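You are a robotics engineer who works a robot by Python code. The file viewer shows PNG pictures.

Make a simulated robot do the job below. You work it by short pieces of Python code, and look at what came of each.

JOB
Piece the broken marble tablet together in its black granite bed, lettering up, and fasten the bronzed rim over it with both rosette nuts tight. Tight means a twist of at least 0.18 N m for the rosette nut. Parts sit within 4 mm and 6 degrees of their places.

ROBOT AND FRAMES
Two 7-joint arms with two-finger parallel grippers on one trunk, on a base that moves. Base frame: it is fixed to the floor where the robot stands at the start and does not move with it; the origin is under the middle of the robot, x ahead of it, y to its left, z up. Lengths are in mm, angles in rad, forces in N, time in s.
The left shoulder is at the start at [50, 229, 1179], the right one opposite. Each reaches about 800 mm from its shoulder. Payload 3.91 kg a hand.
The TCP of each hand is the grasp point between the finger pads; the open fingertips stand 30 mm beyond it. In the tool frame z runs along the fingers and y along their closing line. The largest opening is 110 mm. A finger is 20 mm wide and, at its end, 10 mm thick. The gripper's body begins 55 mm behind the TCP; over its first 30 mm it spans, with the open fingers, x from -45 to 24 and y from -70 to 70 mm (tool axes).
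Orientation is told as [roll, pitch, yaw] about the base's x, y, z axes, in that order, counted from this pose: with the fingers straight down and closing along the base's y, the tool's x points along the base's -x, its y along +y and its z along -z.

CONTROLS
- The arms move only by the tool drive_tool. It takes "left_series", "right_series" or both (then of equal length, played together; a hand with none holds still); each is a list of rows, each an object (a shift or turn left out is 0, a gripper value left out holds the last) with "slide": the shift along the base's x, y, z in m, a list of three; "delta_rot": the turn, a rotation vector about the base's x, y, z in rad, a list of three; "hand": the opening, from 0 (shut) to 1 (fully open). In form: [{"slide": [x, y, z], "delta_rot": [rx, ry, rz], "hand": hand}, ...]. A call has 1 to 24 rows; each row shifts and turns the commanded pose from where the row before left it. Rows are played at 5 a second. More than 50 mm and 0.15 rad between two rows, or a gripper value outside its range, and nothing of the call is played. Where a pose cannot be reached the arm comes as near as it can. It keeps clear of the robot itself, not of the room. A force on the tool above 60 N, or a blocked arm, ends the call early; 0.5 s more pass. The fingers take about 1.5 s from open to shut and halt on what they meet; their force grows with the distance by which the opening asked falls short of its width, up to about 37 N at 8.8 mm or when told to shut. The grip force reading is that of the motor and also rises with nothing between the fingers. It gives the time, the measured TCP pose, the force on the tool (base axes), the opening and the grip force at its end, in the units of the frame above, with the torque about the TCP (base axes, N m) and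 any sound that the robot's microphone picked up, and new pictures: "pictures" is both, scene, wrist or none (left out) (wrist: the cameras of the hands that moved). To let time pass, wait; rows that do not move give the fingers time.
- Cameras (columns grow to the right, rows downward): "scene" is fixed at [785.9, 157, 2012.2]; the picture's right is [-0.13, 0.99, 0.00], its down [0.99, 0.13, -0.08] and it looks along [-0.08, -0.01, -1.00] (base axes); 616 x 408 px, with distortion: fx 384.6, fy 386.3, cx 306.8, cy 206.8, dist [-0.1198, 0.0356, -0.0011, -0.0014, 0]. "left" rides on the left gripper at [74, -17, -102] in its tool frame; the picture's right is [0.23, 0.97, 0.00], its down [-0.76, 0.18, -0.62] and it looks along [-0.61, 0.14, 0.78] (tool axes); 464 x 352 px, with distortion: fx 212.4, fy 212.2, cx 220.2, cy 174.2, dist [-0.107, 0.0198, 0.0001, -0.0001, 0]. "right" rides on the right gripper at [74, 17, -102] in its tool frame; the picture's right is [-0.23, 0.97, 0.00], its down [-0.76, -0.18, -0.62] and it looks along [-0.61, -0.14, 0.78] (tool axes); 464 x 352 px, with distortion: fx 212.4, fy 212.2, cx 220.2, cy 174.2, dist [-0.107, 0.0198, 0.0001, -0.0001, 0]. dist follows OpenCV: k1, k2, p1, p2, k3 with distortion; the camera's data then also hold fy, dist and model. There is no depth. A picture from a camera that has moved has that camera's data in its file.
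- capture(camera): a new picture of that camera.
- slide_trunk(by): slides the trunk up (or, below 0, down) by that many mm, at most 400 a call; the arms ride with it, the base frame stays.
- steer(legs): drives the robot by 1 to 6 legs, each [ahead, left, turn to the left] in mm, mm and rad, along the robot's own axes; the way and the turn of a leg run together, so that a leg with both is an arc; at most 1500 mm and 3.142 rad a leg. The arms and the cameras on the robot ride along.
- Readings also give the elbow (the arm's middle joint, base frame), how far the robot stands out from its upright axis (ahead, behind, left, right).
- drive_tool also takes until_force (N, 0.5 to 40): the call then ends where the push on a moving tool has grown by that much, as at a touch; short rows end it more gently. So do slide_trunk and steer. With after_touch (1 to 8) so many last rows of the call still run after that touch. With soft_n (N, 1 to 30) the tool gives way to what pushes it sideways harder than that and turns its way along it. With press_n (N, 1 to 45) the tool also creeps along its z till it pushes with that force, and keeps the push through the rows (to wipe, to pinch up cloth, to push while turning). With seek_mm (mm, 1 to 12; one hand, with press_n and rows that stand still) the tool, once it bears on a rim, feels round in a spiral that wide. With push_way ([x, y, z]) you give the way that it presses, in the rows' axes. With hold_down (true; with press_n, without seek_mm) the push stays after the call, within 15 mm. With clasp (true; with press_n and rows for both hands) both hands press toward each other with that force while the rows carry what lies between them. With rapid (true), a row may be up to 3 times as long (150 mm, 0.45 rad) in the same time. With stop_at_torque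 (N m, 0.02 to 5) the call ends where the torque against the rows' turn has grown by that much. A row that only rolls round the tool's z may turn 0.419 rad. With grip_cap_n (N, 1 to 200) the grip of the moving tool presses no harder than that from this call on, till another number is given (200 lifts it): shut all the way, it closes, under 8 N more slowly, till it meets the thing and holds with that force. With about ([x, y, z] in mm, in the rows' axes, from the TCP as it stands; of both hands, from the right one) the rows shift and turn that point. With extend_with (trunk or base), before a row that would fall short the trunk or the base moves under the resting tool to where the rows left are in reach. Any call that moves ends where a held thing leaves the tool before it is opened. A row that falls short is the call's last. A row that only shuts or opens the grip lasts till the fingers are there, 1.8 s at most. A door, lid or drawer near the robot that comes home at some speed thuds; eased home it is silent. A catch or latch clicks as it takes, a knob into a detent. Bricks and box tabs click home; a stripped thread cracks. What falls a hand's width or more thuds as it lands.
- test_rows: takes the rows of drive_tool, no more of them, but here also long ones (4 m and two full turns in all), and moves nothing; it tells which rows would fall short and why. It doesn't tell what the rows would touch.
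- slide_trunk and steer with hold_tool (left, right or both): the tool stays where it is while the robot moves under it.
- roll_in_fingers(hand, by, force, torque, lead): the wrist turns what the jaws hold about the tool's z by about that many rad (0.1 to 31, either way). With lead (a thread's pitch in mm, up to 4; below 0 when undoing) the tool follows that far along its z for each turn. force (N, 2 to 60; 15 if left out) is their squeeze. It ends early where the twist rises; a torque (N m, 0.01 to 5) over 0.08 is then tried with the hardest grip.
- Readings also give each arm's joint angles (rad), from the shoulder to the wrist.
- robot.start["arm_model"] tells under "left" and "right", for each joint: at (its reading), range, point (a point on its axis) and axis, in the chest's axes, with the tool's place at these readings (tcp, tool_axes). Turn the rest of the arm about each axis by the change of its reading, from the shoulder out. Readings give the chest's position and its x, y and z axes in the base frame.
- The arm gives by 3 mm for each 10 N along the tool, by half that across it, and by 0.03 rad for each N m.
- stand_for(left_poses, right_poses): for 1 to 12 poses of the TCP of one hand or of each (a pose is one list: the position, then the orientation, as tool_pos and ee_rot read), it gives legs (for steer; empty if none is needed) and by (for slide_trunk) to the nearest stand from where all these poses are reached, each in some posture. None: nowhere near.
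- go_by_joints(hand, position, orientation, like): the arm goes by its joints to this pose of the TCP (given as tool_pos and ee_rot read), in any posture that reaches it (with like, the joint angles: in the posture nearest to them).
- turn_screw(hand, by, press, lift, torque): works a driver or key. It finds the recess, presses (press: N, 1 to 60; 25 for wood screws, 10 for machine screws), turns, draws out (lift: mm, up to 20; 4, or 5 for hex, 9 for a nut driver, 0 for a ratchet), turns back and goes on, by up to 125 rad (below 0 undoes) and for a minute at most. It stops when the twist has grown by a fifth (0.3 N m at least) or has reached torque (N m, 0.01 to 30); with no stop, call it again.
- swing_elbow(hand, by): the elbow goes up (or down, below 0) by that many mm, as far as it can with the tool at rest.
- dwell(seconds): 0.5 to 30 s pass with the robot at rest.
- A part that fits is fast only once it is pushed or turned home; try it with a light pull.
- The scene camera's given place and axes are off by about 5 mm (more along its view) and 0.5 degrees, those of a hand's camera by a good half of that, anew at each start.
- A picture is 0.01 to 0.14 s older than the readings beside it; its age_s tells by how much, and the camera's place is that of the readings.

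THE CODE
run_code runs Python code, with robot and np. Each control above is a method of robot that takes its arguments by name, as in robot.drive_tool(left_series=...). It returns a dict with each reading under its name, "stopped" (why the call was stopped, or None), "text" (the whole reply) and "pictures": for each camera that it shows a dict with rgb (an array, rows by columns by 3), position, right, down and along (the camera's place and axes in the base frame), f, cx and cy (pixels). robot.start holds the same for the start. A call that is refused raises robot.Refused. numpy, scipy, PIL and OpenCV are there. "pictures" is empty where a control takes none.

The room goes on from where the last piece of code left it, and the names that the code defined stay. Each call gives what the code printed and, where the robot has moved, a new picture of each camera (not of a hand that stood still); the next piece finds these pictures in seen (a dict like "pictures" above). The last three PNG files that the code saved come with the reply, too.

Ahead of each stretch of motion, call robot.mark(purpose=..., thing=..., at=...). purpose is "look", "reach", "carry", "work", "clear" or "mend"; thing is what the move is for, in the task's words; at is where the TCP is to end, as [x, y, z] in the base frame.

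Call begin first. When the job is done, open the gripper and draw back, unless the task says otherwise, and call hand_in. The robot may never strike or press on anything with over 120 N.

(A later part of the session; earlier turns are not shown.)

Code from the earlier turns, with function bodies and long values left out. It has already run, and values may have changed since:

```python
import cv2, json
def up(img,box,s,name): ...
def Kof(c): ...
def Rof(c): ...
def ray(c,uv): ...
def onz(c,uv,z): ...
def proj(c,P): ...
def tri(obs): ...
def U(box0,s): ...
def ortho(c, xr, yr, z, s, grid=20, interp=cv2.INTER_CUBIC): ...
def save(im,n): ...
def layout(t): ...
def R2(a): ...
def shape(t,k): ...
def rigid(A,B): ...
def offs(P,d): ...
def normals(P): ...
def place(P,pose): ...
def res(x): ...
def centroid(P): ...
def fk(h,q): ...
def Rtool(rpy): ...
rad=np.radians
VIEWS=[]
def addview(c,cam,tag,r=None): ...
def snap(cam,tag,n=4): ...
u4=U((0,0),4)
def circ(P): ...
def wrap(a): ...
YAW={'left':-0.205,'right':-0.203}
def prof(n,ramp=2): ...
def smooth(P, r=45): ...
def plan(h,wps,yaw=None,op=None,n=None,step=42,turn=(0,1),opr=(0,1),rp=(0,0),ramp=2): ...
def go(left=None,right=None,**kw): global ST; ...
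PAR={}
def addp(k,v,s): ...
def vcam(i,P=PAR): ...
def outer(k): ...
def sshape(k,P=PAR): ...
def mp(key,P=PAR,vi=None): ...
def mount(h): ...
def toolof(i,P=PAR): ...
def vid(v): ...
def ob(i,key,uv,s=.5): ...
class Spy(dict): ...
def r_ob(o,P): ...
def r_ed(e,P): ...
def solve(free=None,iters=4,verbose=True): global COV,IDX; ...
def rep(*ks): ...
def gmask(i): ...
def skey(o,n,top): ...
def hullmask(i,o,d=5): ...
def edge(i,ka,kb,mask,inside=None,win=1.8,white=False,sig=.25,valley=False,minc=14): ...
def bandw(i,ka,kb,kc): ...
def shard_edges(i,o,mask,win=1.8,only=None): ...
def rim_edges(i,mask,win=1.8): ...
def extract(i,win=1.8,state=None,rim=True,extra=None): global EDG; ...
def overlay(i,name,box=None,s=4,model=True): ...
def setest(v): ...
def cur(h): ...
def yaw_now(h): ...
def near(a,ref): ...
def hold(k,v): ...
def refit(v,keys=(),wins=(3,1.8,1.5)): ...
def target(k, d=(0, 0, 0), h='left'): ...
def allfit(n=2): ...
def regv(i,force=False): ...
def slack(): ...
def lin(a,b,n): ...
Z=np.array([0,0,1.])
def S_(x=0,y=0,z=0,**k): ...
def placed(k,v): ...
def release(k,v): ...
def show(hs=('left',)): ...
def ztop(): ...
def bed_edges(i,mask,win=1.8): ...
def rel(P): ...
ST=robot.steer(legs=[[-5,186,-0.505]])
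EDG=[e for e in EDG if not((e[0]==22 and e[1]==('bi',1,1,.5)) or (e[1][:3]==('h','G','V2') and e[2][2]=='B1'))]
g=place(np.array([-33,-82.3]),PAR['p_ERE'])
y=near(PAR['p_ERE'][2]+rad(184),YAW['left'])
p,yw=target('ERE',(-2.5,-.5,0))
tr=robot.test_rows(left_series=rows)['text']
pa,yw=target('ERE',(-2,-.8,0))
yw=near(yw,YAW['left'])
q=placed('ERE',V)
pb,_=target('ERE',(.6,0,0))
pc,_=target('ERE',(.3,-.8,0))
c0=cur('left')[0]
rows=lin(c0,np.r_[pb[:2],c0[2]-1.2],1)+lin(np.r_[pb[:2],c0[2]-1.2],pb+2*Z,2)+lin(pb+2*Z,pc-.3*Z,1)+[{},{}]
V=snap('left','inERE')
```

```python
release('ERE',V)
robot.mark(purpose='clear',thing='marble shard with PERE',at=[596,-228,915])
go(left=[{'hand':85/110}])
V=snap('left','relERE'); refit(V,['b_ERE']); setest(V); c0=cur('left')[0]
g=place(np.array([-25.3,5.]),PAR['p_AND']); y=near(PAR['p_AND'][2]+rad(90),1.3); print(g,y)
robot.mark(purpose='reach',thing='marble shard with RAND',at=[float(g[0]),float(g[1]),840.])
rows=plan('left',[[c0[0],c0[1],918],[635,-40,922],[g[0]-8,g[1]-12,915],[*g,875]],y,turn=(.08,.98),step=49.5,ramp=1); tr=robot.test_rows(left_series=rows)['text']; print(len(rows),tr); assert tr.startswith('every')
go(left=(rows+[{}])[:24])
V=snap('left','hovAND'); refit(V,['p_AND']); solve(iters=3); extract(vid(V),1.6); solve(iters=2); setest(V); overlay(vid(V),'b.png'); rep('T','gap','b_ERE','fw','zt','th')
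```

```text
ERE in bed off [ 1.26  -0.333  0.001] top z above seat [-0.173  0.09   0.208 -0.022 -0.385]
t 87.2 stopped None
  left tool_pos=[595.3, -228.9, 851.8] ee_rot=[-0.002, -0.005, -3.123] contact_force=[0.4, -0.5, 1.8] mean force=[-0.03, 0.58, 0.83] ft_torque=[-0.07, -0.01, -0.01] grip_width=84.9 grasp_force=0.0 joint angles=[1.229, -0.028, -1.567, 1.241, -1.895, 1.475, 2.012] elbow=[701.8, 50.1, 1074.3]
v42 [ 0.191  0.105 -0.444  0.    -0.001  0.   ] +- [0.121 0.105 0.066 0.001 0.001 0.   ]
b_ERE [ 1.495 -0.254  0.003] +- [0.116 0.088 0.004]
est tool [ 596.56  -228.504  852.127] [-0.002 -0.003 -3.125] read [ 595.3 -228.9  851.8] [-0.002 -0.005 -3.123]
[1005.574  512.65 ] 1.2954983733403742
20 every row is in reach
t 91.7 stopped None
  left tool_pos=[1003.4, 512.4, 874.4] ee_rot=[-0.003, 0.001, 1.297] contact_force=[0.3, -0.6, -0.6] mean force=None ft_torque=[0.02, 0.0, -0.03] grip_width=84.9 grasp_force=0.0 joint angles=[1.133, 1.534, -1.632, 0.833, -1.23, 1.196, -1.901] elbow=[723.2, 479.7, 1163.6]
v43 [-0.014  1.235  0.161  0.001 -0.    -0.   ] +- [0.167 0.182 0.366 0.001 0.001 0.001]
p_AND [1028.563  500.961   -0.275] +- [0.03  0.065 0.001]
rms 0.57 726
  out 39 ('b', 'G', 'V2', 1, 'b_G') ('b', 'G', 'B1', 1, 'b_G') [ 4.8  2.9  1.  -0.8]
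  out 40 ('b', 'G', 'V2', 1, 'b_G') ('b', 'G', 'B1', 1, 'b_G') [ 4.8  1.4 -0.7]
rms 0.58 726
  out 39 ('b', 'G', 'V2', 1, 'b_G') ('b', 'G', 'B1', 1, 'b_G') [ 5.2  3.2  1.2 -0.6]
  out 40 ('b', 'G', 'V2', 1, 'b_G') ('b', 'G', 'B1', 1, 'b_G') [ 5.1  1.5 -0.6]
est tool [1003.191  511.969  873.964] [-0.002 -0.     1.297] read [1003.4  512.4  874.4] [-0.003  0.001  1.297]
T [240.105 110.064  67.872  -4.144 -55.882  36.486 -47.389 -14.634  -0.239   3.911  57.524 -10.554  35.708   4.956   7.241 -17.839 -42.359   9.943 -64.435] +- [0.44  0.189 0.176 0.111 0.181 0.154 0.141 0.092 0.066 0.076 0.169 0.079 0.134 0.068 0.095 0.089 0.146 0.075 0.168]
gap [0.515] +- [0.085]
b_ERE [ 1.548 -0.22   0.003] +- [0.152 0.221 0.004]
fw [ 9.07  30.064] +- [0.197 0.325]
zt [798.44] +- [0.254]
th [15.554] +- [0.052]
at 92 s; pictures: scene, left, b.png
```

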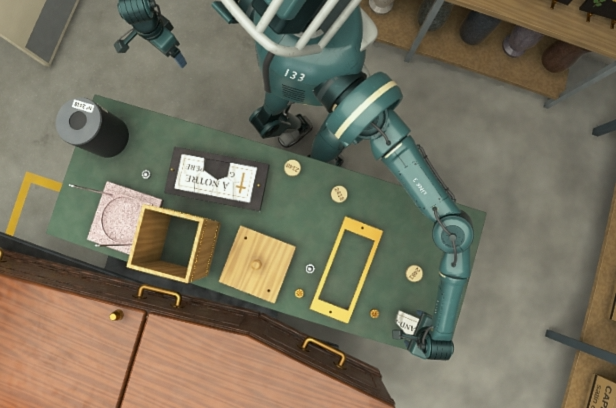

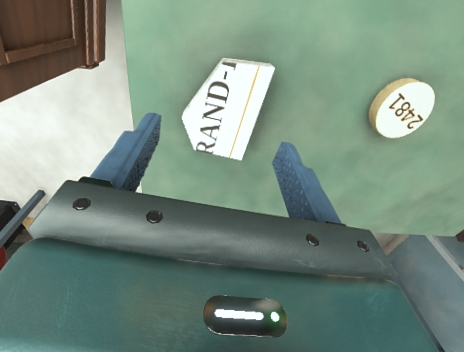

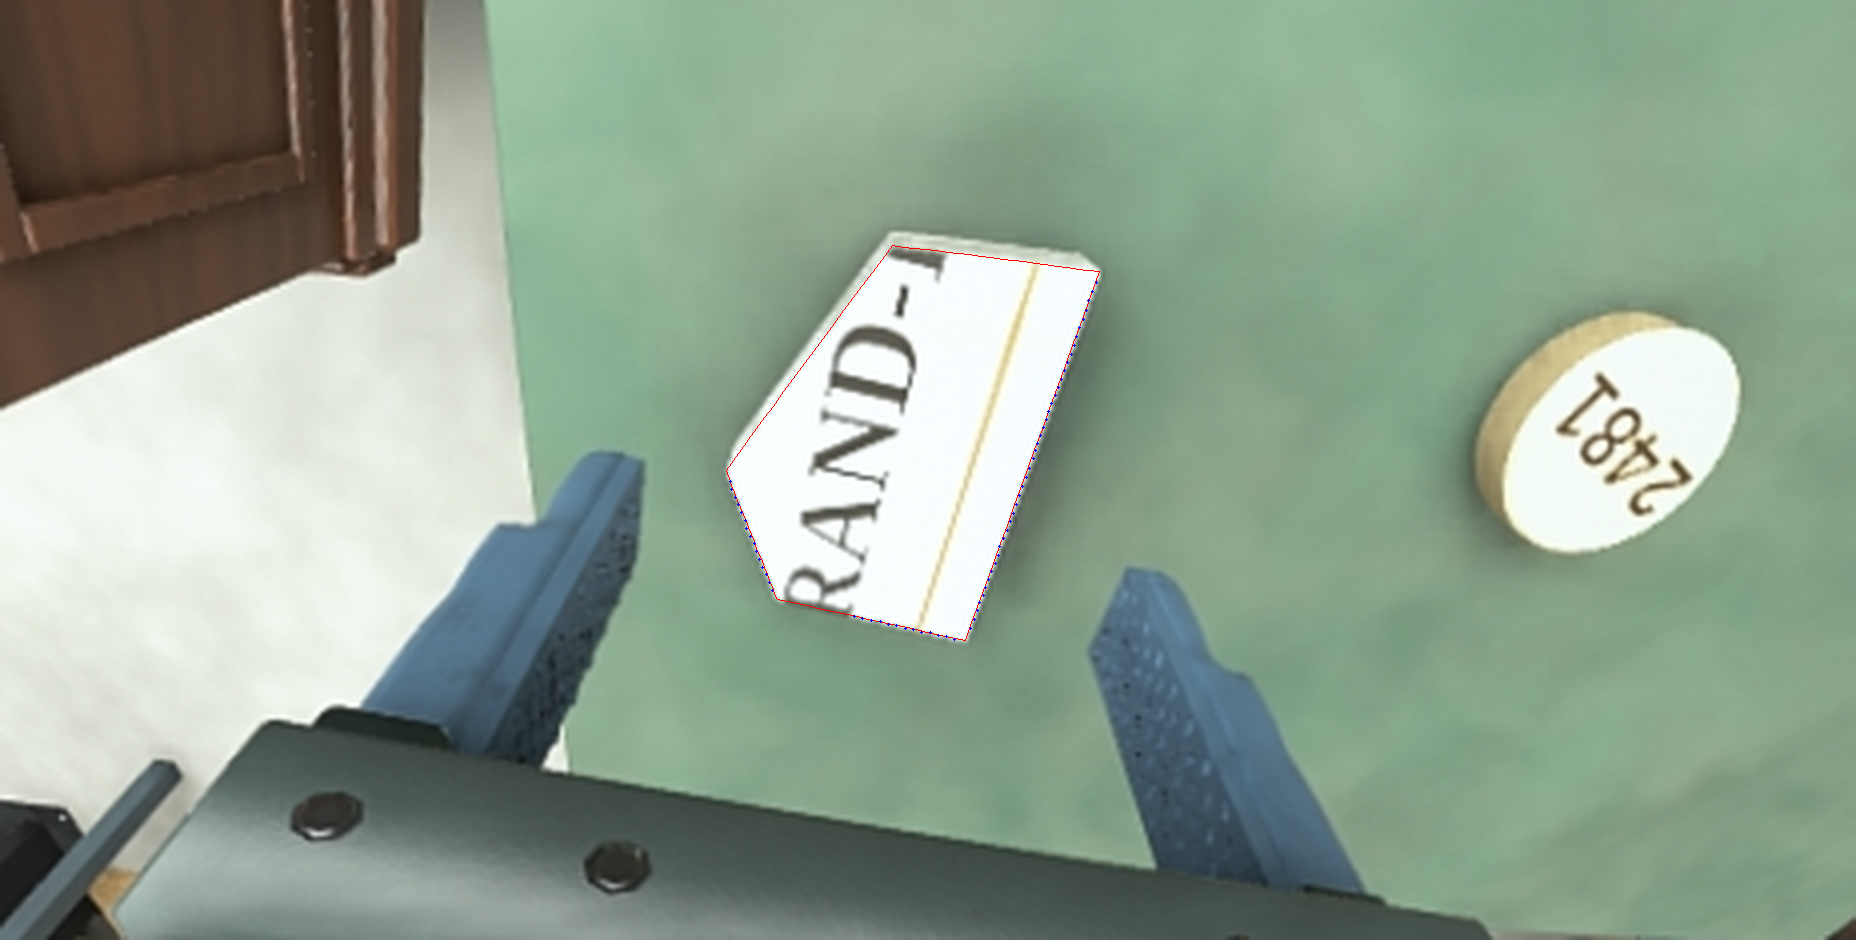

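```python
EDG=[e for e in EDG if not(e[1][:4]==('b','G','V2',1) and e[2][2]=='B1')]
g=place(np.array([-25.3,5.]),PAR['p_AND']); y=near(PAR['p_AND'][2]+rad(90),YAW['left'])
go(left=plan('left',[[*g,857],[*g,ztop()+26.3]],y,step=20,op=72,rp=(0,-.002))+[{}])
V=snap('left','preAND'); refit(V); setest(V); dz=cur('left')[0][2]-ztop(); print('tcp above top',dz)
go(left=([S_(0,0,25.8-dz),{}] if abs(dz-25.8)>.6 else [])+[{'hand':0}])
V=snap('left','gripAND'); hold('AND',V); setest(V); overlay(vid(V),'a.png',(110,40,340,220),6,model=False)
```

```text
t 92.6 stopped None
  left tool_pos=[1006.8, 514.4, 840.5] ee_rot=[-0.003, 0.001, 1.297] contact_force=[-0.2, 1.0, -0.3] mean force=None ft_torque=[-0.03, -0.01, -0.01] grip_width=71.5 grasp_force=0.0 joint angles=[1.044, 1.452, -1.665, 0.719, -1.117, 1.127, -1.967] elbow=[737.4, 464.0, 1150.8]
v44 [ 0.59   1.35   1.    -0.     0.    -0.001] +- [0.137 0.146 0.158 0.001 0.001 0.001]
est tool [1006.9    513.269  840.619] [-0.003  0.001  1.297] read [1006.8  514.4  840.5] [-0.003  0.001  1.297]
tcp above top 26.62499990386641
t 94.0 stopped None
  left tool_pos=[1007.4, 512.3, 840.5] ee_rot=[-0.001, -0.001, 1.297] contact_force=[-0.2, 0.1, 0.0] mean force=[0.13, -0.06, 0.13] ft_torque=[0.02, 0.03, 0.0] grip_width=58.4 grasp_force=37.1 joint angles=[1.042, 1.45, -1.667, 0.721, -1.117, 1.126, -1.965] elbow=[737.4, 464.0, 1150.8]
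v45 [-0.339  0.509 -0.323 -0.     0.001  0.001] +- [0.4   0.4   0.4   0.001 0.001 0.001]
h_AND [ -7.085   5.449  -1.575 -26.237   0.      0.003] +- [0.078 0.067 0.003 0.196 0.003 0.004]
est tool [1007.186  512.106  839.924] [-0.002 -0.001  1.297] read [1007.4  512.3  840.5] [-0.001 -0.001  1.297]
at 94 s; pictures: scene, left, a.png
```

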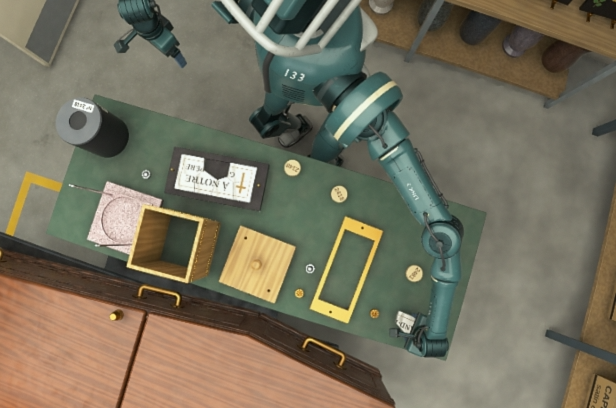

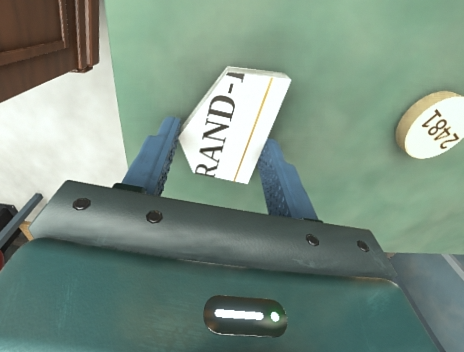

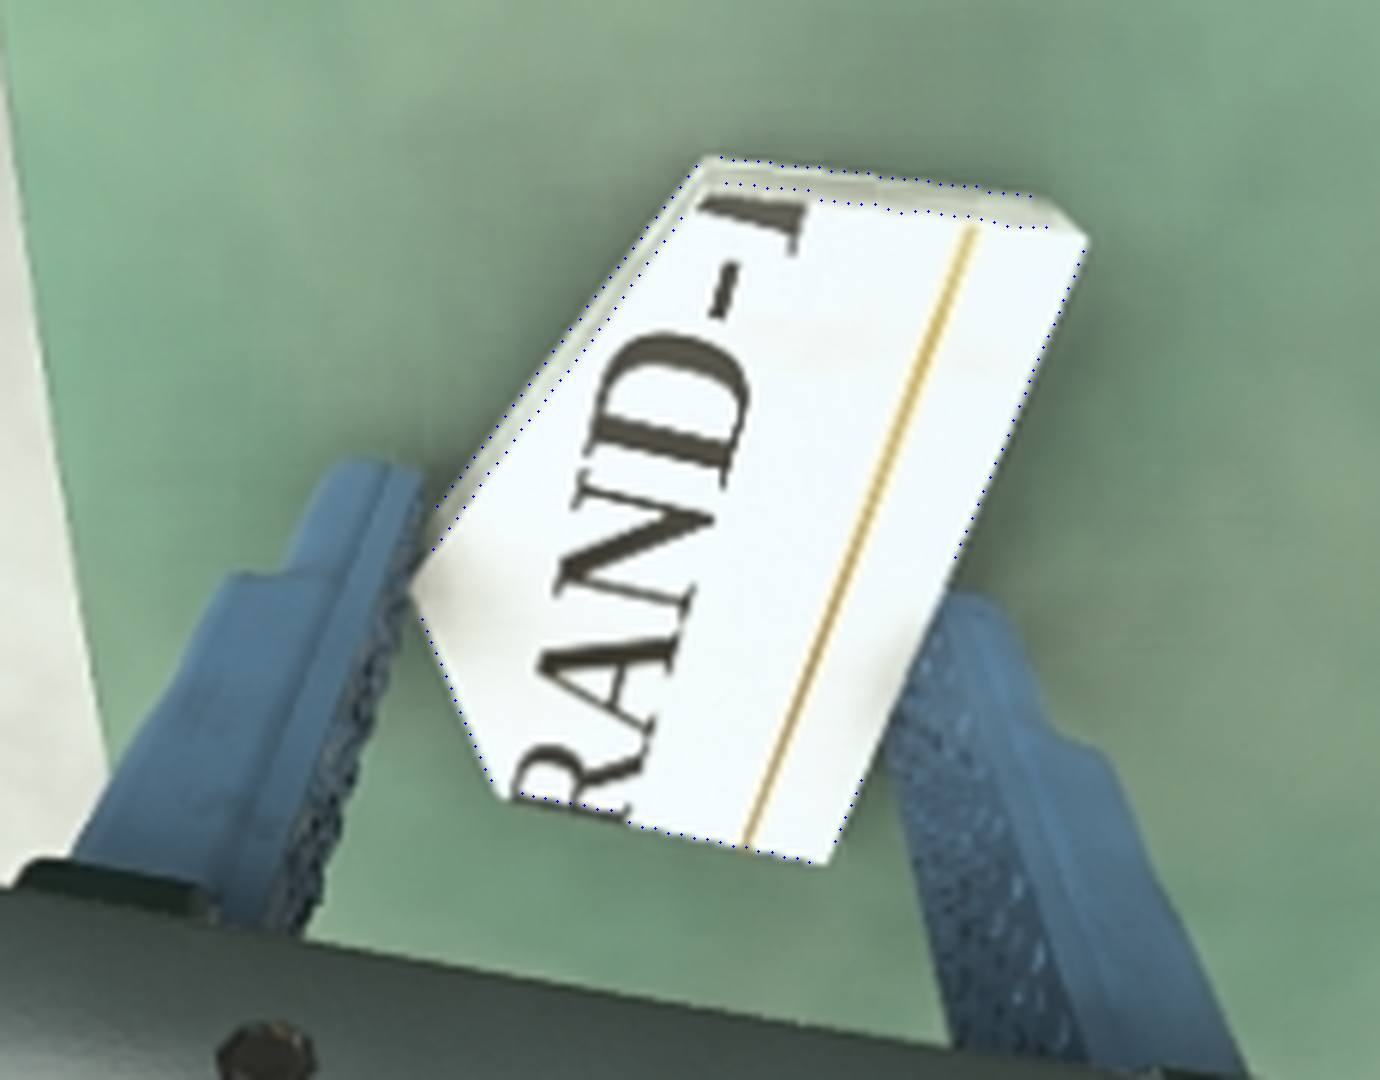

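```python
Vg=V
p,yw=target('AND',(-2,.5,0)); yw=near(yw,1.5); print(p,yw); c0=cur('left')[0]
robot.mark(purpose='carry',thing='marble shard with RAND',at=[float(p[0]),float(p[1]),860.])
go(left=[S_(0,0,6),S_(0,0,12)])
im=robot.capture(camera='left')['pictures']['left']['rgb']
def shift(a,b,box):
    x0,y0,x1,y1=box; A=cv2.cvtColor(a[y0:y1,x0:x1],cv2.COLOR_RGB2GRAY).astype(np.float32); B=cv2.cvtColor(b[y0:y1,x0:x1],cv2.COLOR_RGB2GRAY).astype(np.float32)
    return cv2.findTransformECC(A,B,np.eye(2,3,dtype=np.float32),cv2.MOTION_TRANSLATION)
cc,M=shift(Vg['rgb'],im,(212,92,262,145)); print(cc,M[:,2]); assert cc>.9 and np.abs(M[:,2]).max()<.7
rows=plan('left',[[c0[0]-10,c0[1]-15,912],[p[0]+3,p[1]+8,918],[p[0],p[1],p[2]+22]],yw,turn=(.04,.9),step=44); tr=robot.test_rows(left_series=rows)['text']; print(len(rows),tr)
assert tr.startswith('every')
go(left=(rows+[{},{}])[:24])
V=snap('left','overAND'); print(shift(Vg['rgb'],V['rgb'],(212,92,262,145))); refit(V); solve(iters=3); setest(V); placed('AND',V); overlay(vid(V),'b.png'); rep('b_A','b_ERE','b_G','b_OTT','bi','h_AND')
```

```text
[ 605.166 -140.331  856.207] 1.5190398378325383
t 94.8 stopped None
  left tool_pos=[1008.5, 512.4, 859.2] ee_rot=[-0.003, -0.001, 1.297] contact_force=[-0.5, -1.3, -1.0] mean force=None ft_torque=[0.01, 0.03, 0.01] grip_width=58.4 grasp_force=37.0 joint angles=[1.086, 1.491, -1.641, 0.773, -1.18, 1.162, -1.932] elbow=[730.8, 471.9, 1157.5]
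0.9998851722318507 [-0.008 -0.013]
21 every row is in reach
t 99.5 stopped None
  left tool_pos=[601.9, -138.0, 876.5] ee_rot=[-0.003, -0.001, 1.519] contact_force=[-1.5, -1.0, -2.0] mean force=[-0.31, -0.28, -2.3] ft_torque=[0.01, -0.04, -0.03] grip_width=58.4 grasp_force=37.3 joint angles=[1.213, 0.253, -1.536, 1.717, -1.922, 1.567, 0.546] elbow=[755.3, 120.2, 1074.4]
(0.9742616741148833, array([[ 1.   ,  0.   ,  0.035],
       [ 0.   ,  1.   , -0.134]], dtype=float32))
v46 [-0.309  1.027  0.207  0.    -0.    -0.001] +- [0.143 0.128 0.107 0.001 0.001 0.001]
rms 0.56 748
  out 46 ('h', 'AND', 'B1', 1, 'h_AND') ('h', 'AND', 'V2', 1, 'h_AND') [-1.6  1.3  4.5]
est tool [ 602.002 -139.37   876.414] [-0.002 -0.001  1.519] read [ 601.9 -138.   876.5] [-0.003 -0.001  1.519]
AND in bed off [-5.241  1.41   0.001] top z above seat [19.976 20.033 20.073 20.082 20.039]
b_A [0.661 0.377 0.001] +- [0.101 0.137 0.002]
b_ERE [ 1.515 -0.221  0.003] +- [0.121 0.215 0.003]
b_G [ 0.669  0.254 -0.003] +- [0.116 0.214 0.003]
b_OTT [ 0.51  -0.178 -0.004] +- [0.096 0.14  0.002]
bi [111.103 241.429] +- [0.073 0.167]
h_AND [ -6.977   5.526  -1.574 -26.287  -0.002   0.001] +- [0.141 0.133 0.002 0.273 0.003 0.003]
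at 100 s; pictures: scene, left, b.png
```

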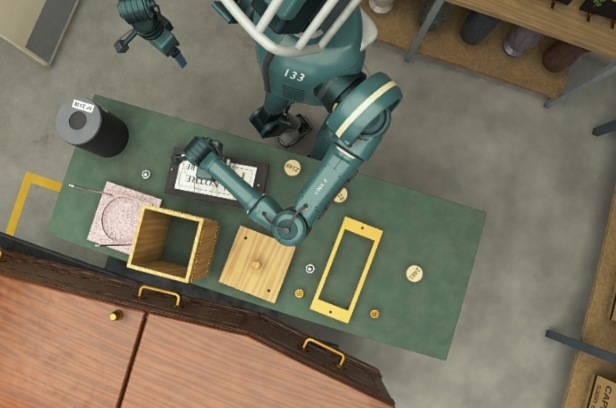

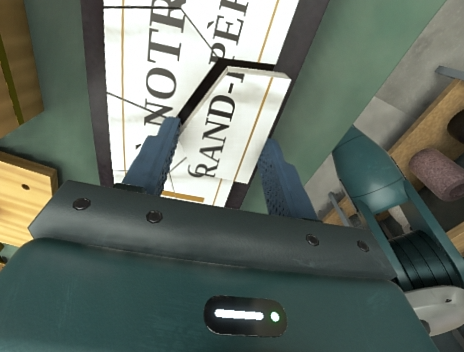

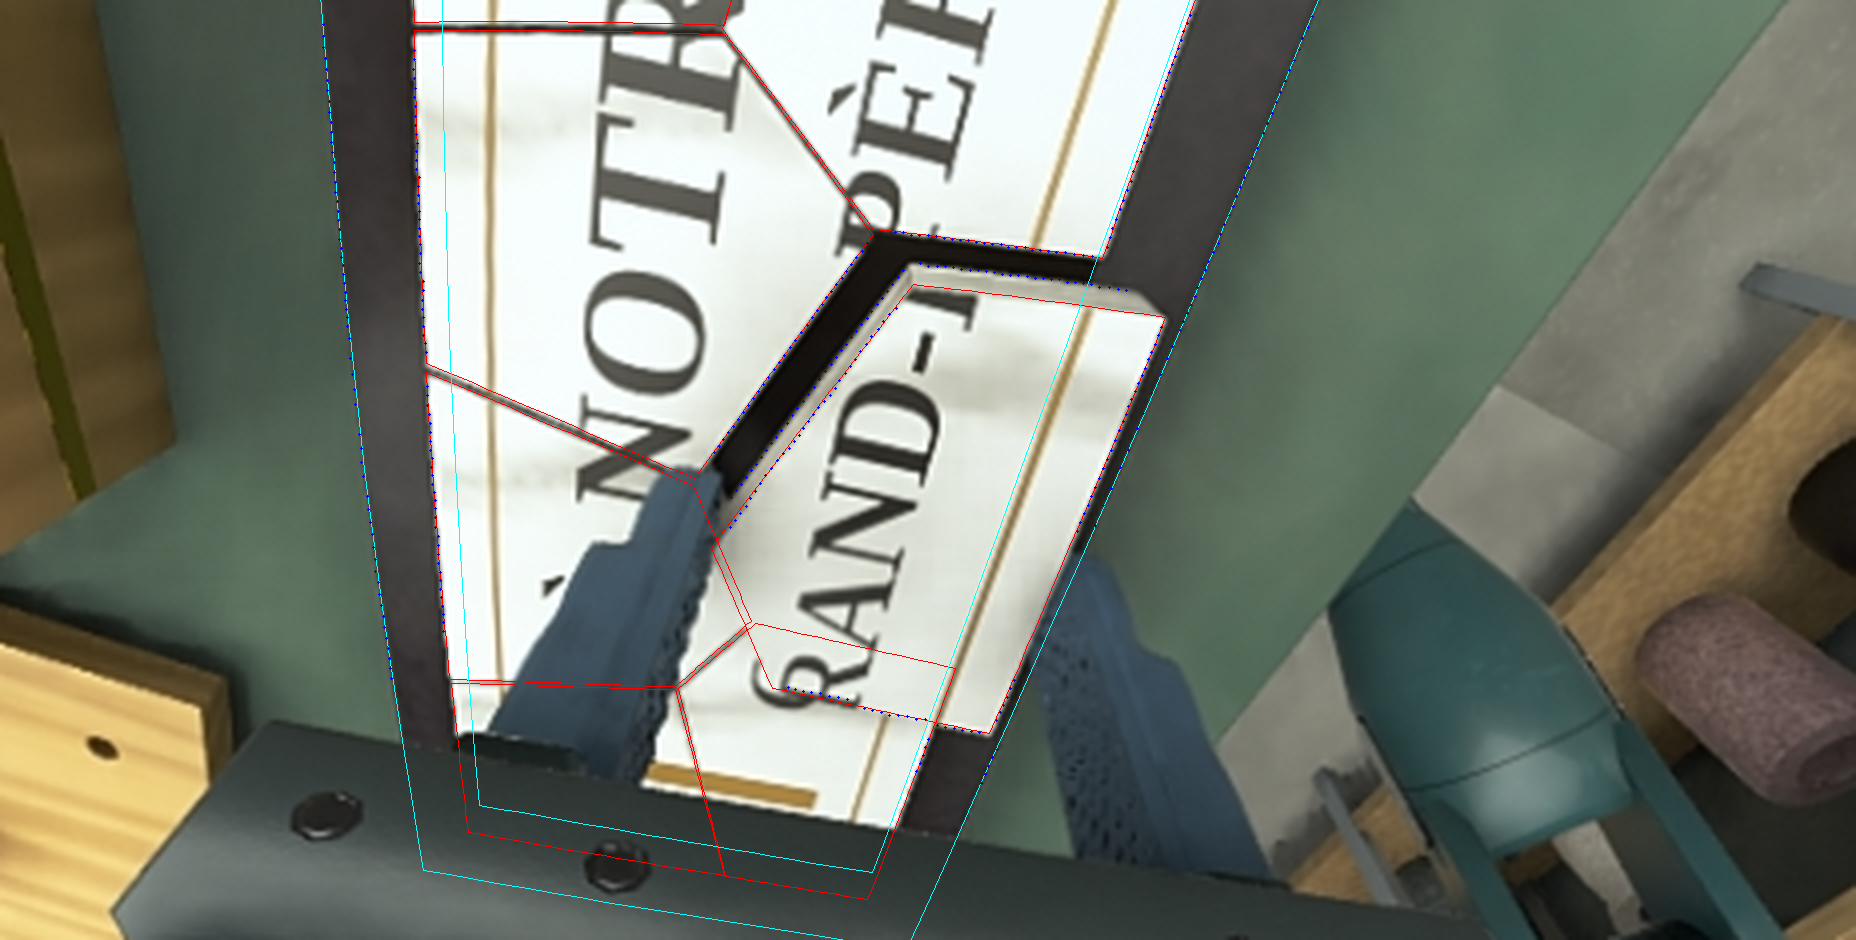

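```python
pa,yw=target('AND',(-5,-.4,0)); pb,_=target('AND',(-4,-.3,0)); pc,_=target('AND',(.8,0,0)); yw=near(yw,YAW['left'])
rows=plan('left',[pa+18*Z],yw,n=1,rp=(0,0))+lin(pa+18*Z,pb+9*Z,3)+lin(pb+9*Z,pc+7*Z,2)+[{},{}]
go(left=rows,until_force=5)
V=snap('left','midAND'); print(shift(Vg['rgb'],V['rgb'],(212,92,262,145))); refit(V); setest(V); q=placed('AND',V); overlay(vid(V),'a.png',(80,0,350,220),6,model=False)
```

```text
t 101.3 stopped None
  left tool_pos=[608.9, -141.1, 863.3] ee_rot=[0.002, -0.003, 1.514] contact_force=[-3.1, 0.0, -1.7] mean force=[-2.34, 0.29, -1.08] ft_torque=[0.01, 0.06, -0.05] grip_width=58.4 grasp_force=36.4 joint angles=[1.197, 0.257, -1.548, 1.681, -1.936, 1.538, 0.511] elbow=[753.9, 121.4, 1071.4]
(0.9681016269256049, array([[ 1.   ,  0.   ,  0.018],
       [ 0.   ,  1.   , -0.137]], dtype=float32))
v47 [-0.051  0.234  0.39  -0.001  0.001  0.001] +- [0.161 0.309 0.251 0.001 0.001 0.001]
est tool [ 608.759 -141.565  863.081] [ 0.002 -0.003  1.515] read [ 608.9 -141.1  863.3] [ 0.002 -0.003  1.514]
AND in bed off [ 1.501 -0.341 -0.003] top z above seat [6.81  6.692 6.629 6.65  6.743]
at 101 s; pictures: scene, left, a.png
```

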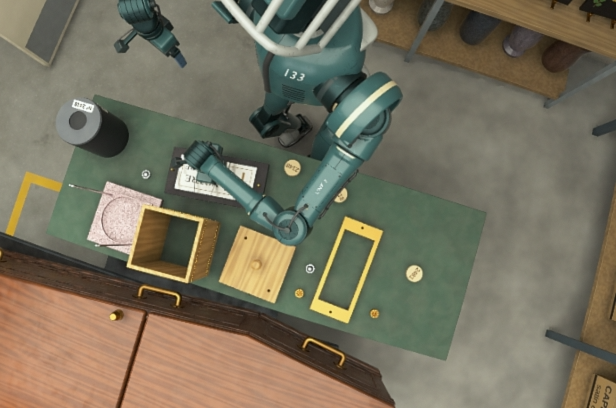

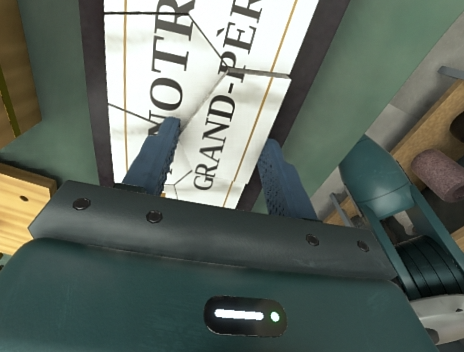

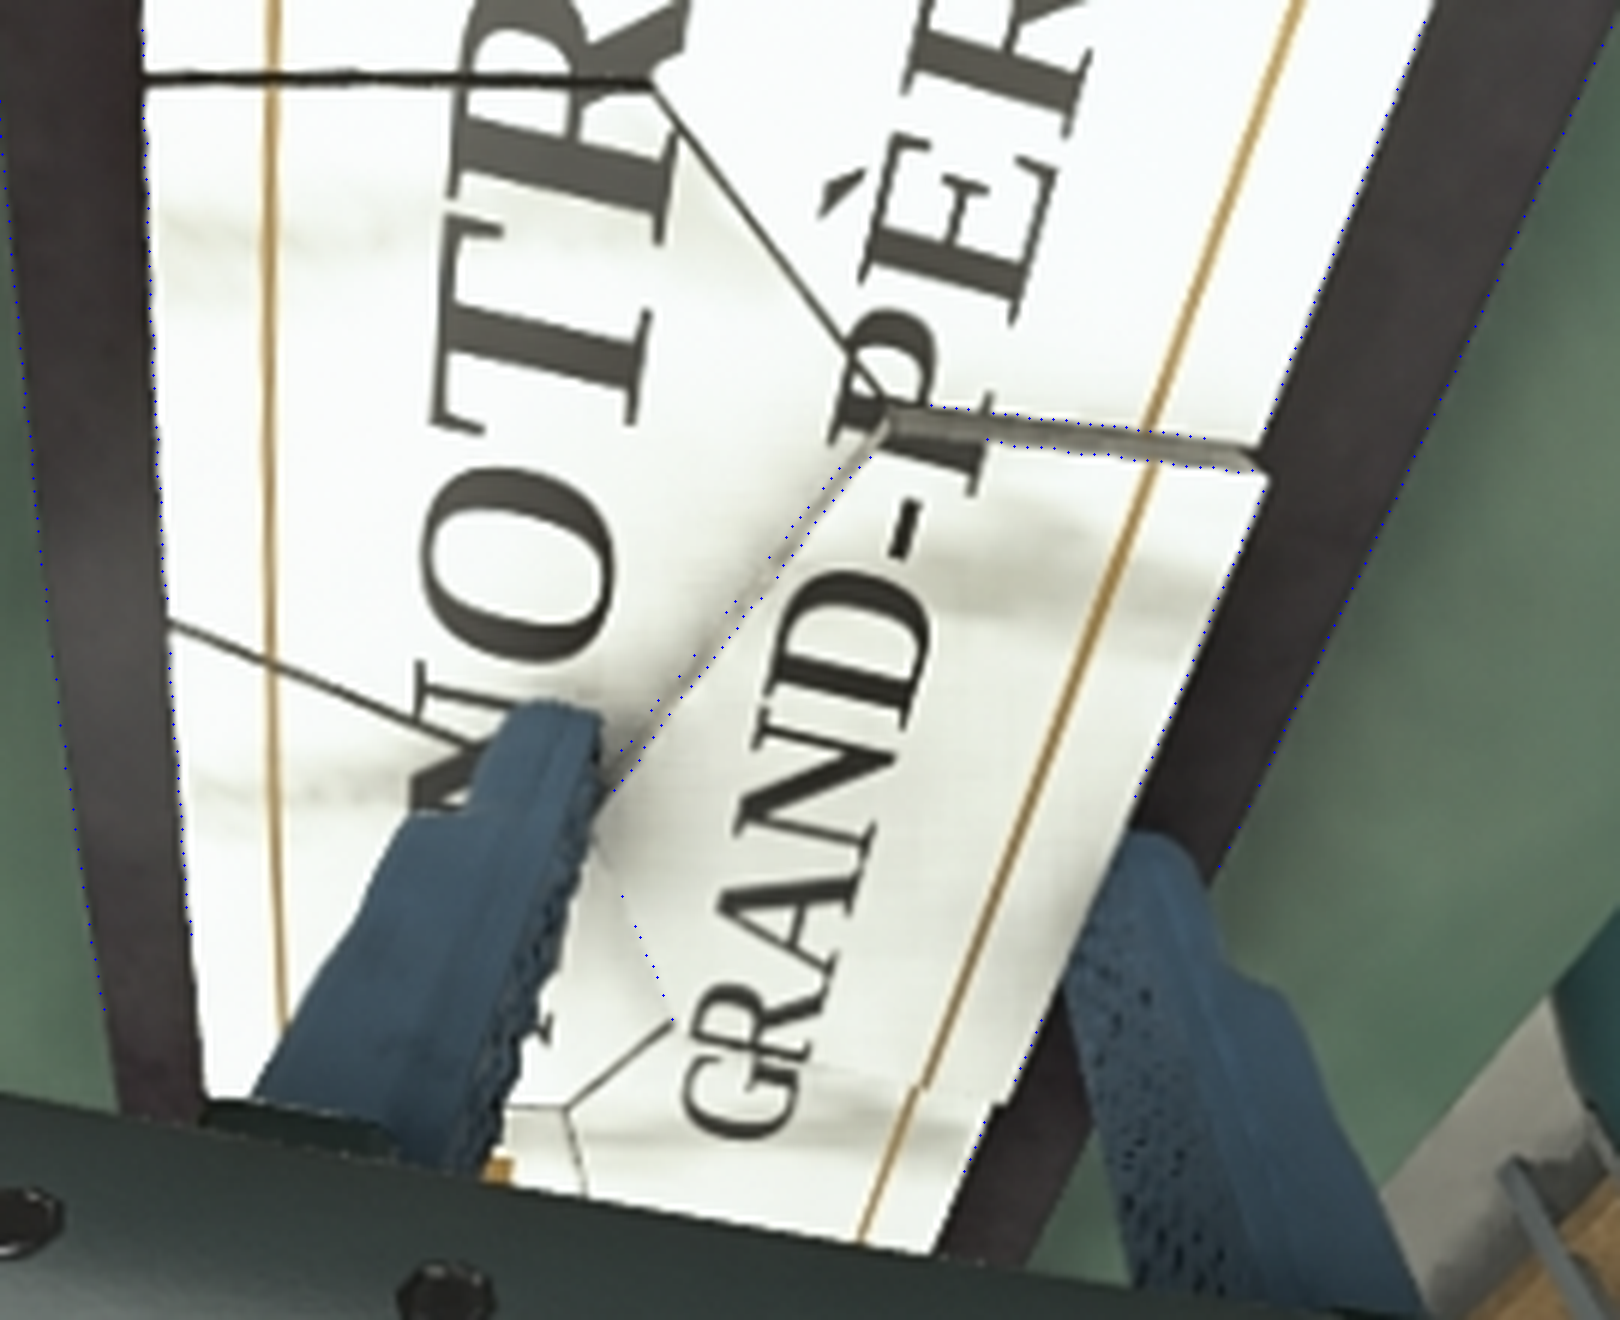

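```python
go(left=[S_(-.6,.2,-1.4),S_(0,0,-1.4),{},{}],until_force=5)
V=snap('left','inAND'); refit(V); setest(V); release('AND',V)
assert cur('left')[0][2]<861.3
robot.mark(purpose='clear',thing='marble shard with RAND',at=[608,-141,915])
go(left=[{'hand':66/110}])
V=snap('left','relAND'); refit(V,['b_AND']); setest(V); overlay(vid(V),'a.png',(80,0,350,220),6,model=False)
print(PAR['rim'],PAR['ro'],PAR['ri'],PAR['hrim'],PAR['sp'],PAR['hs'],PAR['nut1'],PAR['nut2'],PAR['bed'],PAR['hb'],PAR['hr'])
vo=[v for v in VIEWS if v['tag']=='hovOTT'][0]
up(vo['rgb'],(350,90,464,280),8,'b.png')
```

```text
t 102.6 stopped stopped in row 4 (left hand): the force on the tool changed by as much as was asked; the commanded pose now lies on the row's line, as far along as the tool got
  left tool_pos=[607.4, -141.4, 862.7] ee_rot=[-0.005, -0.001, 1.518] contact_force=[-0.2, 0.0, 0.2] mean force=[-1.58, 2.28, 2.47] ft_torque=[0.0, -0.04, -0.03] grip_width=58.4 grasp_force=37.2 joint angles=[1.196, 0.255, -1.552, 1.681, -1.943, 1.538, 0.517] elbow=[753.4, 123.8, 1070.9]
  >> ["stopped in row 4 (left hand): the force on the tool changed by as much as was asked; the commanded pose now lies on the row's line, as far along as the tool got"]
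v48 [-1.006  0.13  -0.764 -0.    -0.    -0.002] +- [0.161 0.309 0.25  0.001 0.001 0.001]
est tool [ 608.503 -141.366  861.764] [-0.004 -0.001  1.517] read [ 607.4 -141.4  862.7] [-0.005 -0.001  1.518]
AND in bed off [ 1.41  -0.223 -0.001] top z above seat [5.243 5.399 5.488 5.473 5.351]
Traceback (most recent call last):
  File "code39", line 4, in <module>
    assert cur('left')[0][2]<861.3
           ^^^^^^^^^^^^^^^^^^^^^^^
AssertionError
at 103 s; pictures: scene
```

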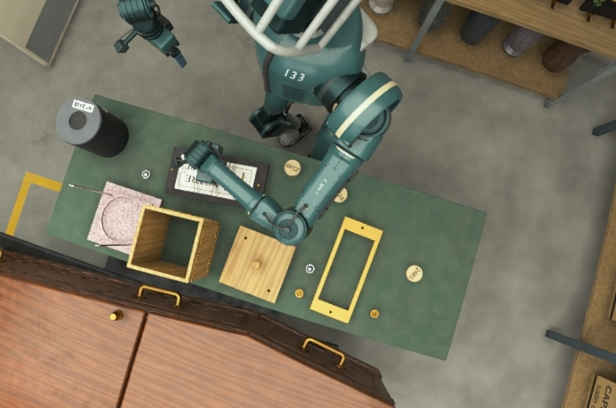

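```python
robot.mark(purpose='clear',thing='marble shard with RAND',at=[608,-141,915])
go(left=[{'hand':66/110}])
V=snap('left','relAND'); refit(V,['b_AND']); setest(V); overlay(vid(V),'a.png',(80,0,350,220),6,model=False)
print(PAR['rim'],PAR['ro'],PAR['ri'],PAR['hrim'],PAR['sp'],PAR['hs'],PAR['nut1'],PAR['nut2'],PAR['bed'],PAR['hb'],PAR['hr'])
vo=[v for v in VIEWS if v['tag']=='hovOTT'][0]
up(vo['rgb'],(350,90,464,280),7,'b.png')
```

```text
t 103.2 stopped None
  left tool_pos=[607.5, -141.4, 862.7] ee_rot=[-0.005, 0.001, 1.518] contact_force=[0.5, -0.6, 0.3] mean force=[-0.24, 0.19, 0.14] ft_torque=[-0.01, 0.0, -0.04] grip_width=65.7 grasp_force=0.1 joint angles=[1.196, 0.255, -1.552, 1.681, -1.943, 1.538, 0.517] elbow=[753.4, 123.8, 1070.9]
v49 [-1.088  0.185 -0.779  0.001 -0.    -0.002] +- [0.161 0.309 0.25  0.001 0.001 0.001]
b_AND [ 1.663 -0.223  0.001] +- [0.111 0.7   0.004]
est tool [ 608.683 -141.32   861.736] [-0.004  0.     1.518] read [ 607.5 -141.4  862.7] [-0.005  0.001  1.518]
[858.872 292.779   1.329] [124.927 303.027] [101.545 231.142] [13.959] [276.047] [43.712] [948.781 157.412 812.834] [981.314 395.089 813.88 ] [ 631.885 -147.542   -0.056] [21.335] [5.384]
at 103 s; pictures: scene, left, a.png, b.png
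```

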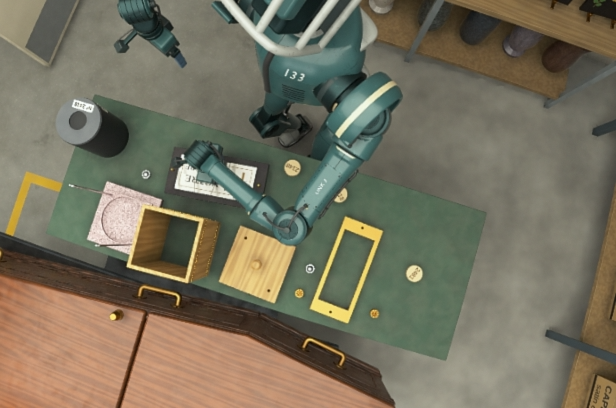

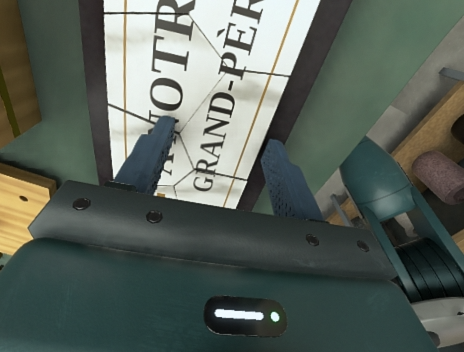

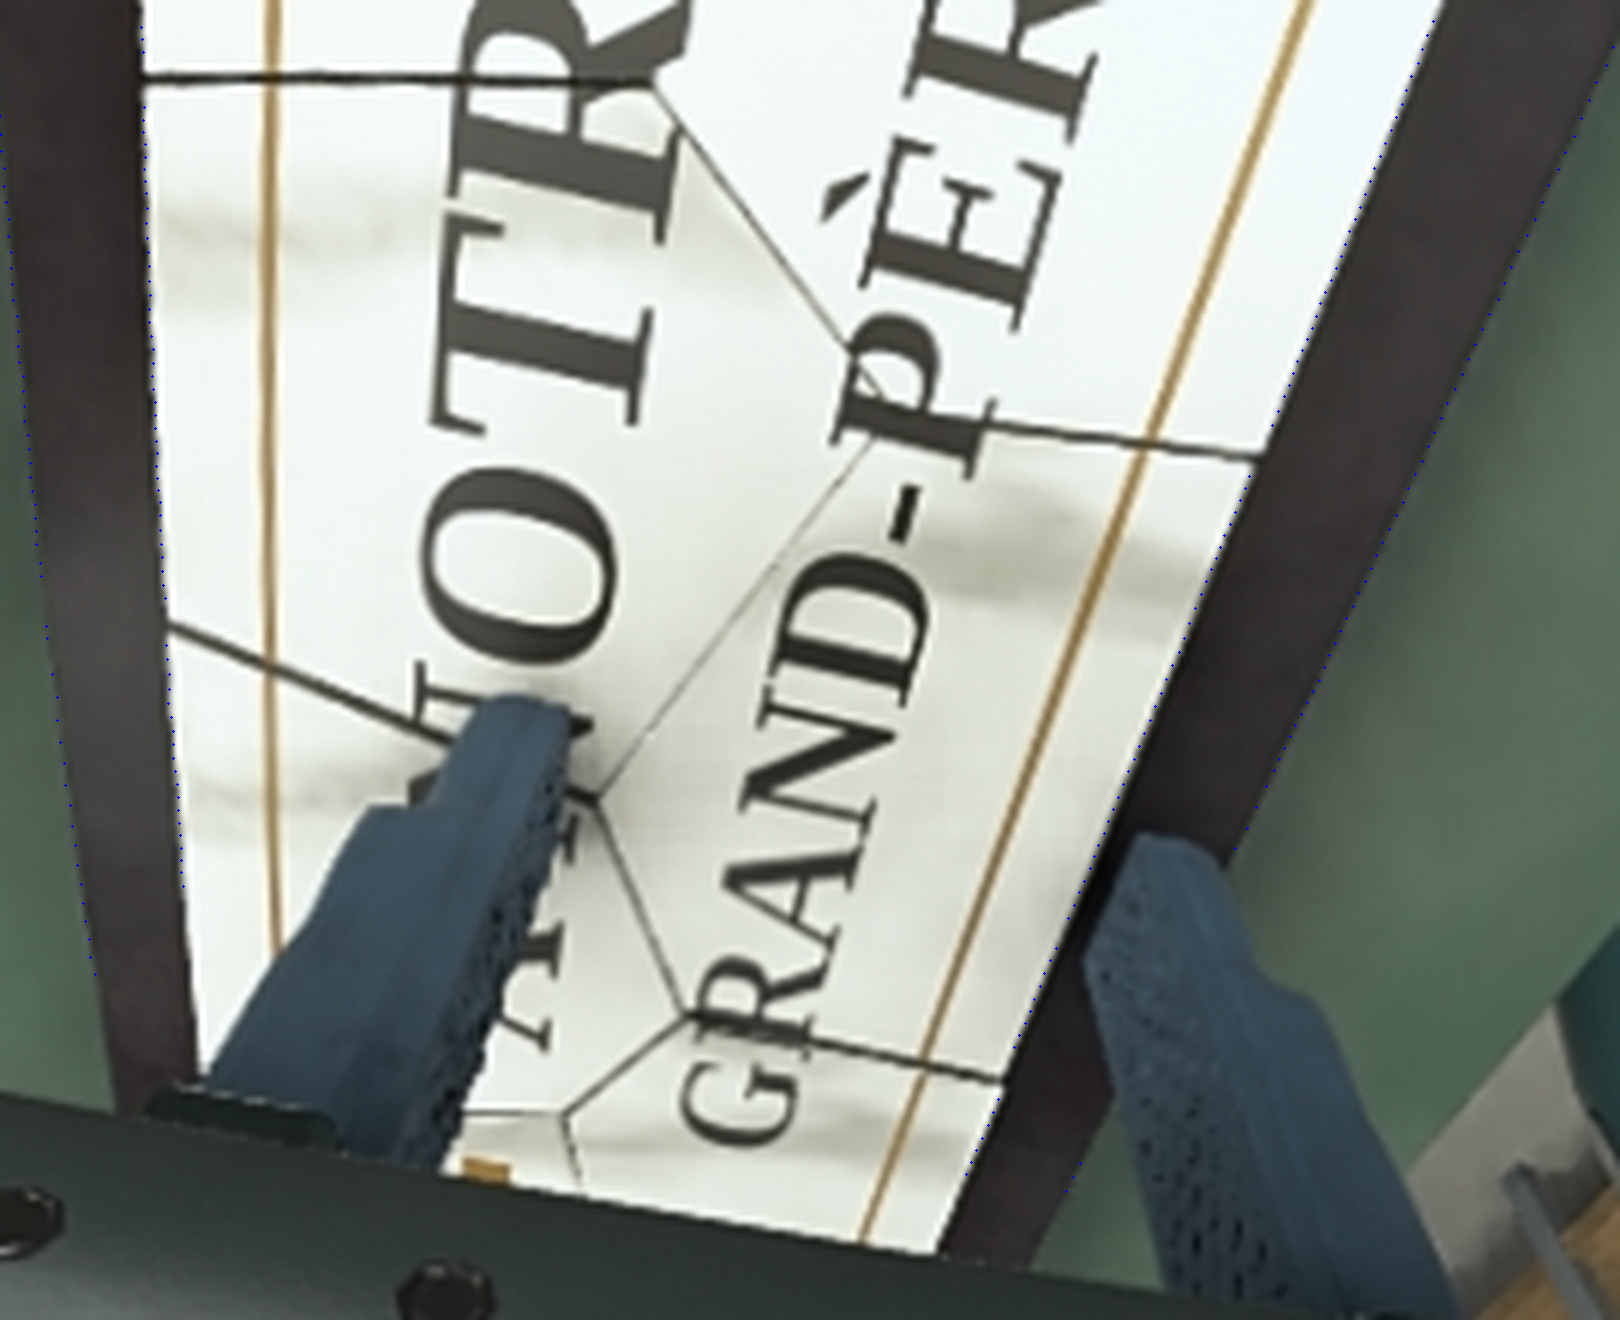

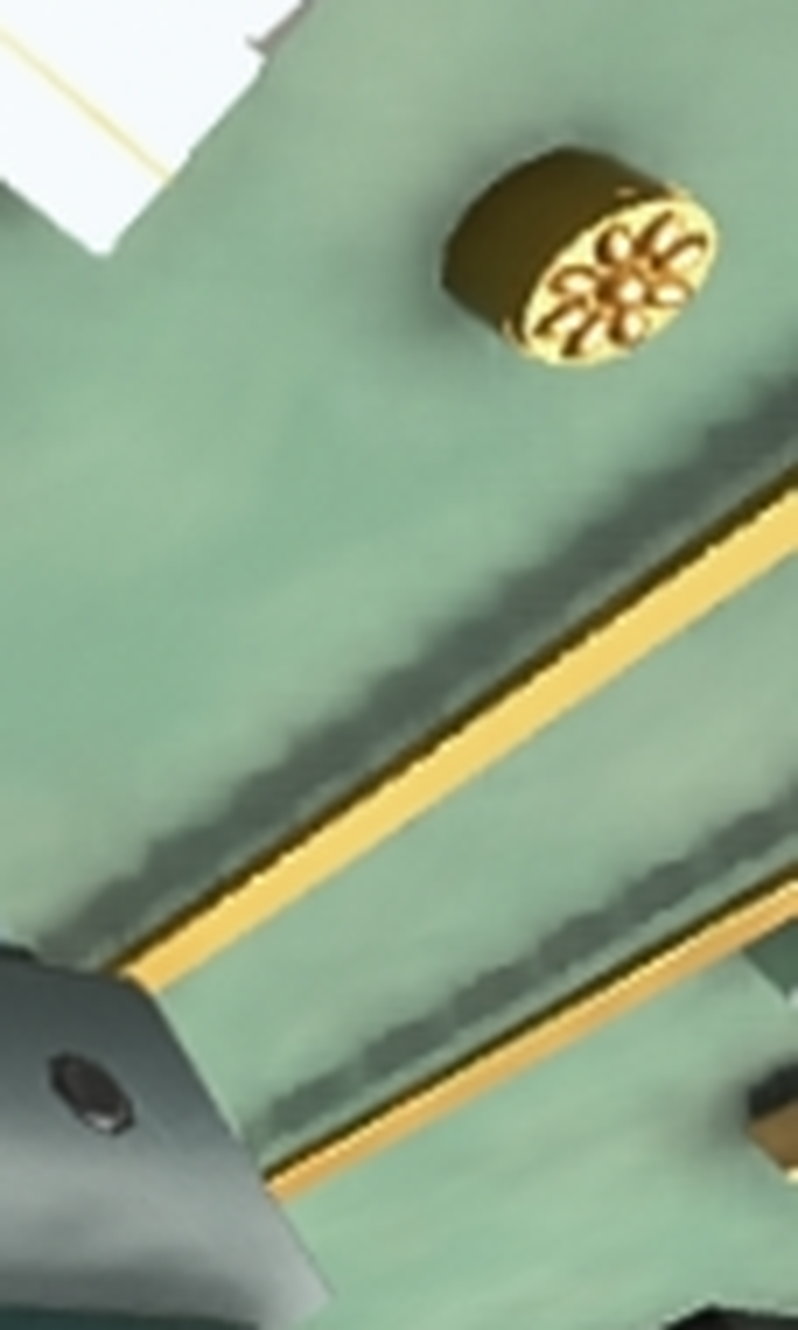

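```python
VrelAND=V; c0=cur('left')[0]
bar=(PAR['ro'][0]+PAR['ri'][0])/4
g=place(np.array([-bar,0]),PAR['rim']); y=near(PAR['rim'][2]+rad(90),2.9); print(g,y)
robot.mark(purpose='reach',thing='bronzed rim',at=[float(g[0]),float(g[1]),837.])
rows=plan('left',[[c0[0],c0[1],935],[655,20,938],[g[0]-5,g[1]-6,932],[*g,908]],y,op=40,opr=(.15,1),turn=(.2,1)); tr=robot.test_rows(left_series=rows)['text']; print(len(rows),tr); assert tr.startswith('every')
go(left=rows+[{}])
V=snap('left','hovRim'); Vhr=V; refit(V,['rim']); solve(iters=2); setest(V); overlay(vid(V),'a.png',model=False); rep('rim','ro','ri','hrim')
Sn=robot.capture(camera='scene')['pictures']['scene']; c=vcam(0); c['rgb']=Sn['rgb']; save(np.rot90(ortho(c,(530,740),(-330,40),830,4,grid=0),2).copy(),'b.png')
```

```text
[845.342 237.801] 2.9002921062905394
15 every row is in reach
t 106.7 stopped None
  left tool_pos=[843.2, 239.4, 909.2] ee_rot=[0.003, -0.005, 2.899] contact_force=[-0.5, 0.6, 0.9] mean force=None ft_torque=[0.05, 0.01, 0.02] grip_width=39.6 grasp_force=0.0 joint angles=[1.018, 1.62, -1.318, 2.033, -1.681, 1.293, 0.902] elbow=[707.5, 494.9, 1183.4]
v50 [-0.146 -0.407 -0.969  0.     0.001 -0.002] +- [0.173 0.238 0.192 0.001 0.001 0.001]
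rim [858.871 292.765   1.329] +- [0.029 0.049 0.   ]
rms 0.59 791
  out 23 ('bi', 1, 1, 0.5) ('bi', 1, -1, 0.5) [2.5 3.  3.3]
  out 46 ('h', 'AND', 'B1', 1, 'h_AND') ('h', 'AND', 'V2', 1, 'h_AND') [-2.1  0.7  3.7]
  out 47 ('h', 'AND', 'V3', 0, 'h_AND') ('h', 'AND', 'V4', 0, 'h_AND') [2.2 2.8 3.3]
  out 48 ('h', 'AND', 'B1', 1, 'h_AND') ('h', 'AND', 'V2', 1, 'h_AND') [-0.4  2.7  4.9]
est tool [843.605 239.26  908.194] [ 0.002 -0.004  2.9  ] read [843.2 239.4 909.2] [ 0.003 -0.005  2.899]
rim [858.838 292.739   1.329] +- [0.156 0.14  0.001]
ro [124.959 303.006] +- [0.181 0.26 ]
ri [101.537 231.16 ] +- [0.309 0.268]
hrim [13.91] +- [0.139]
at 107 s; pictures: scene, left, a.png, b.png
```

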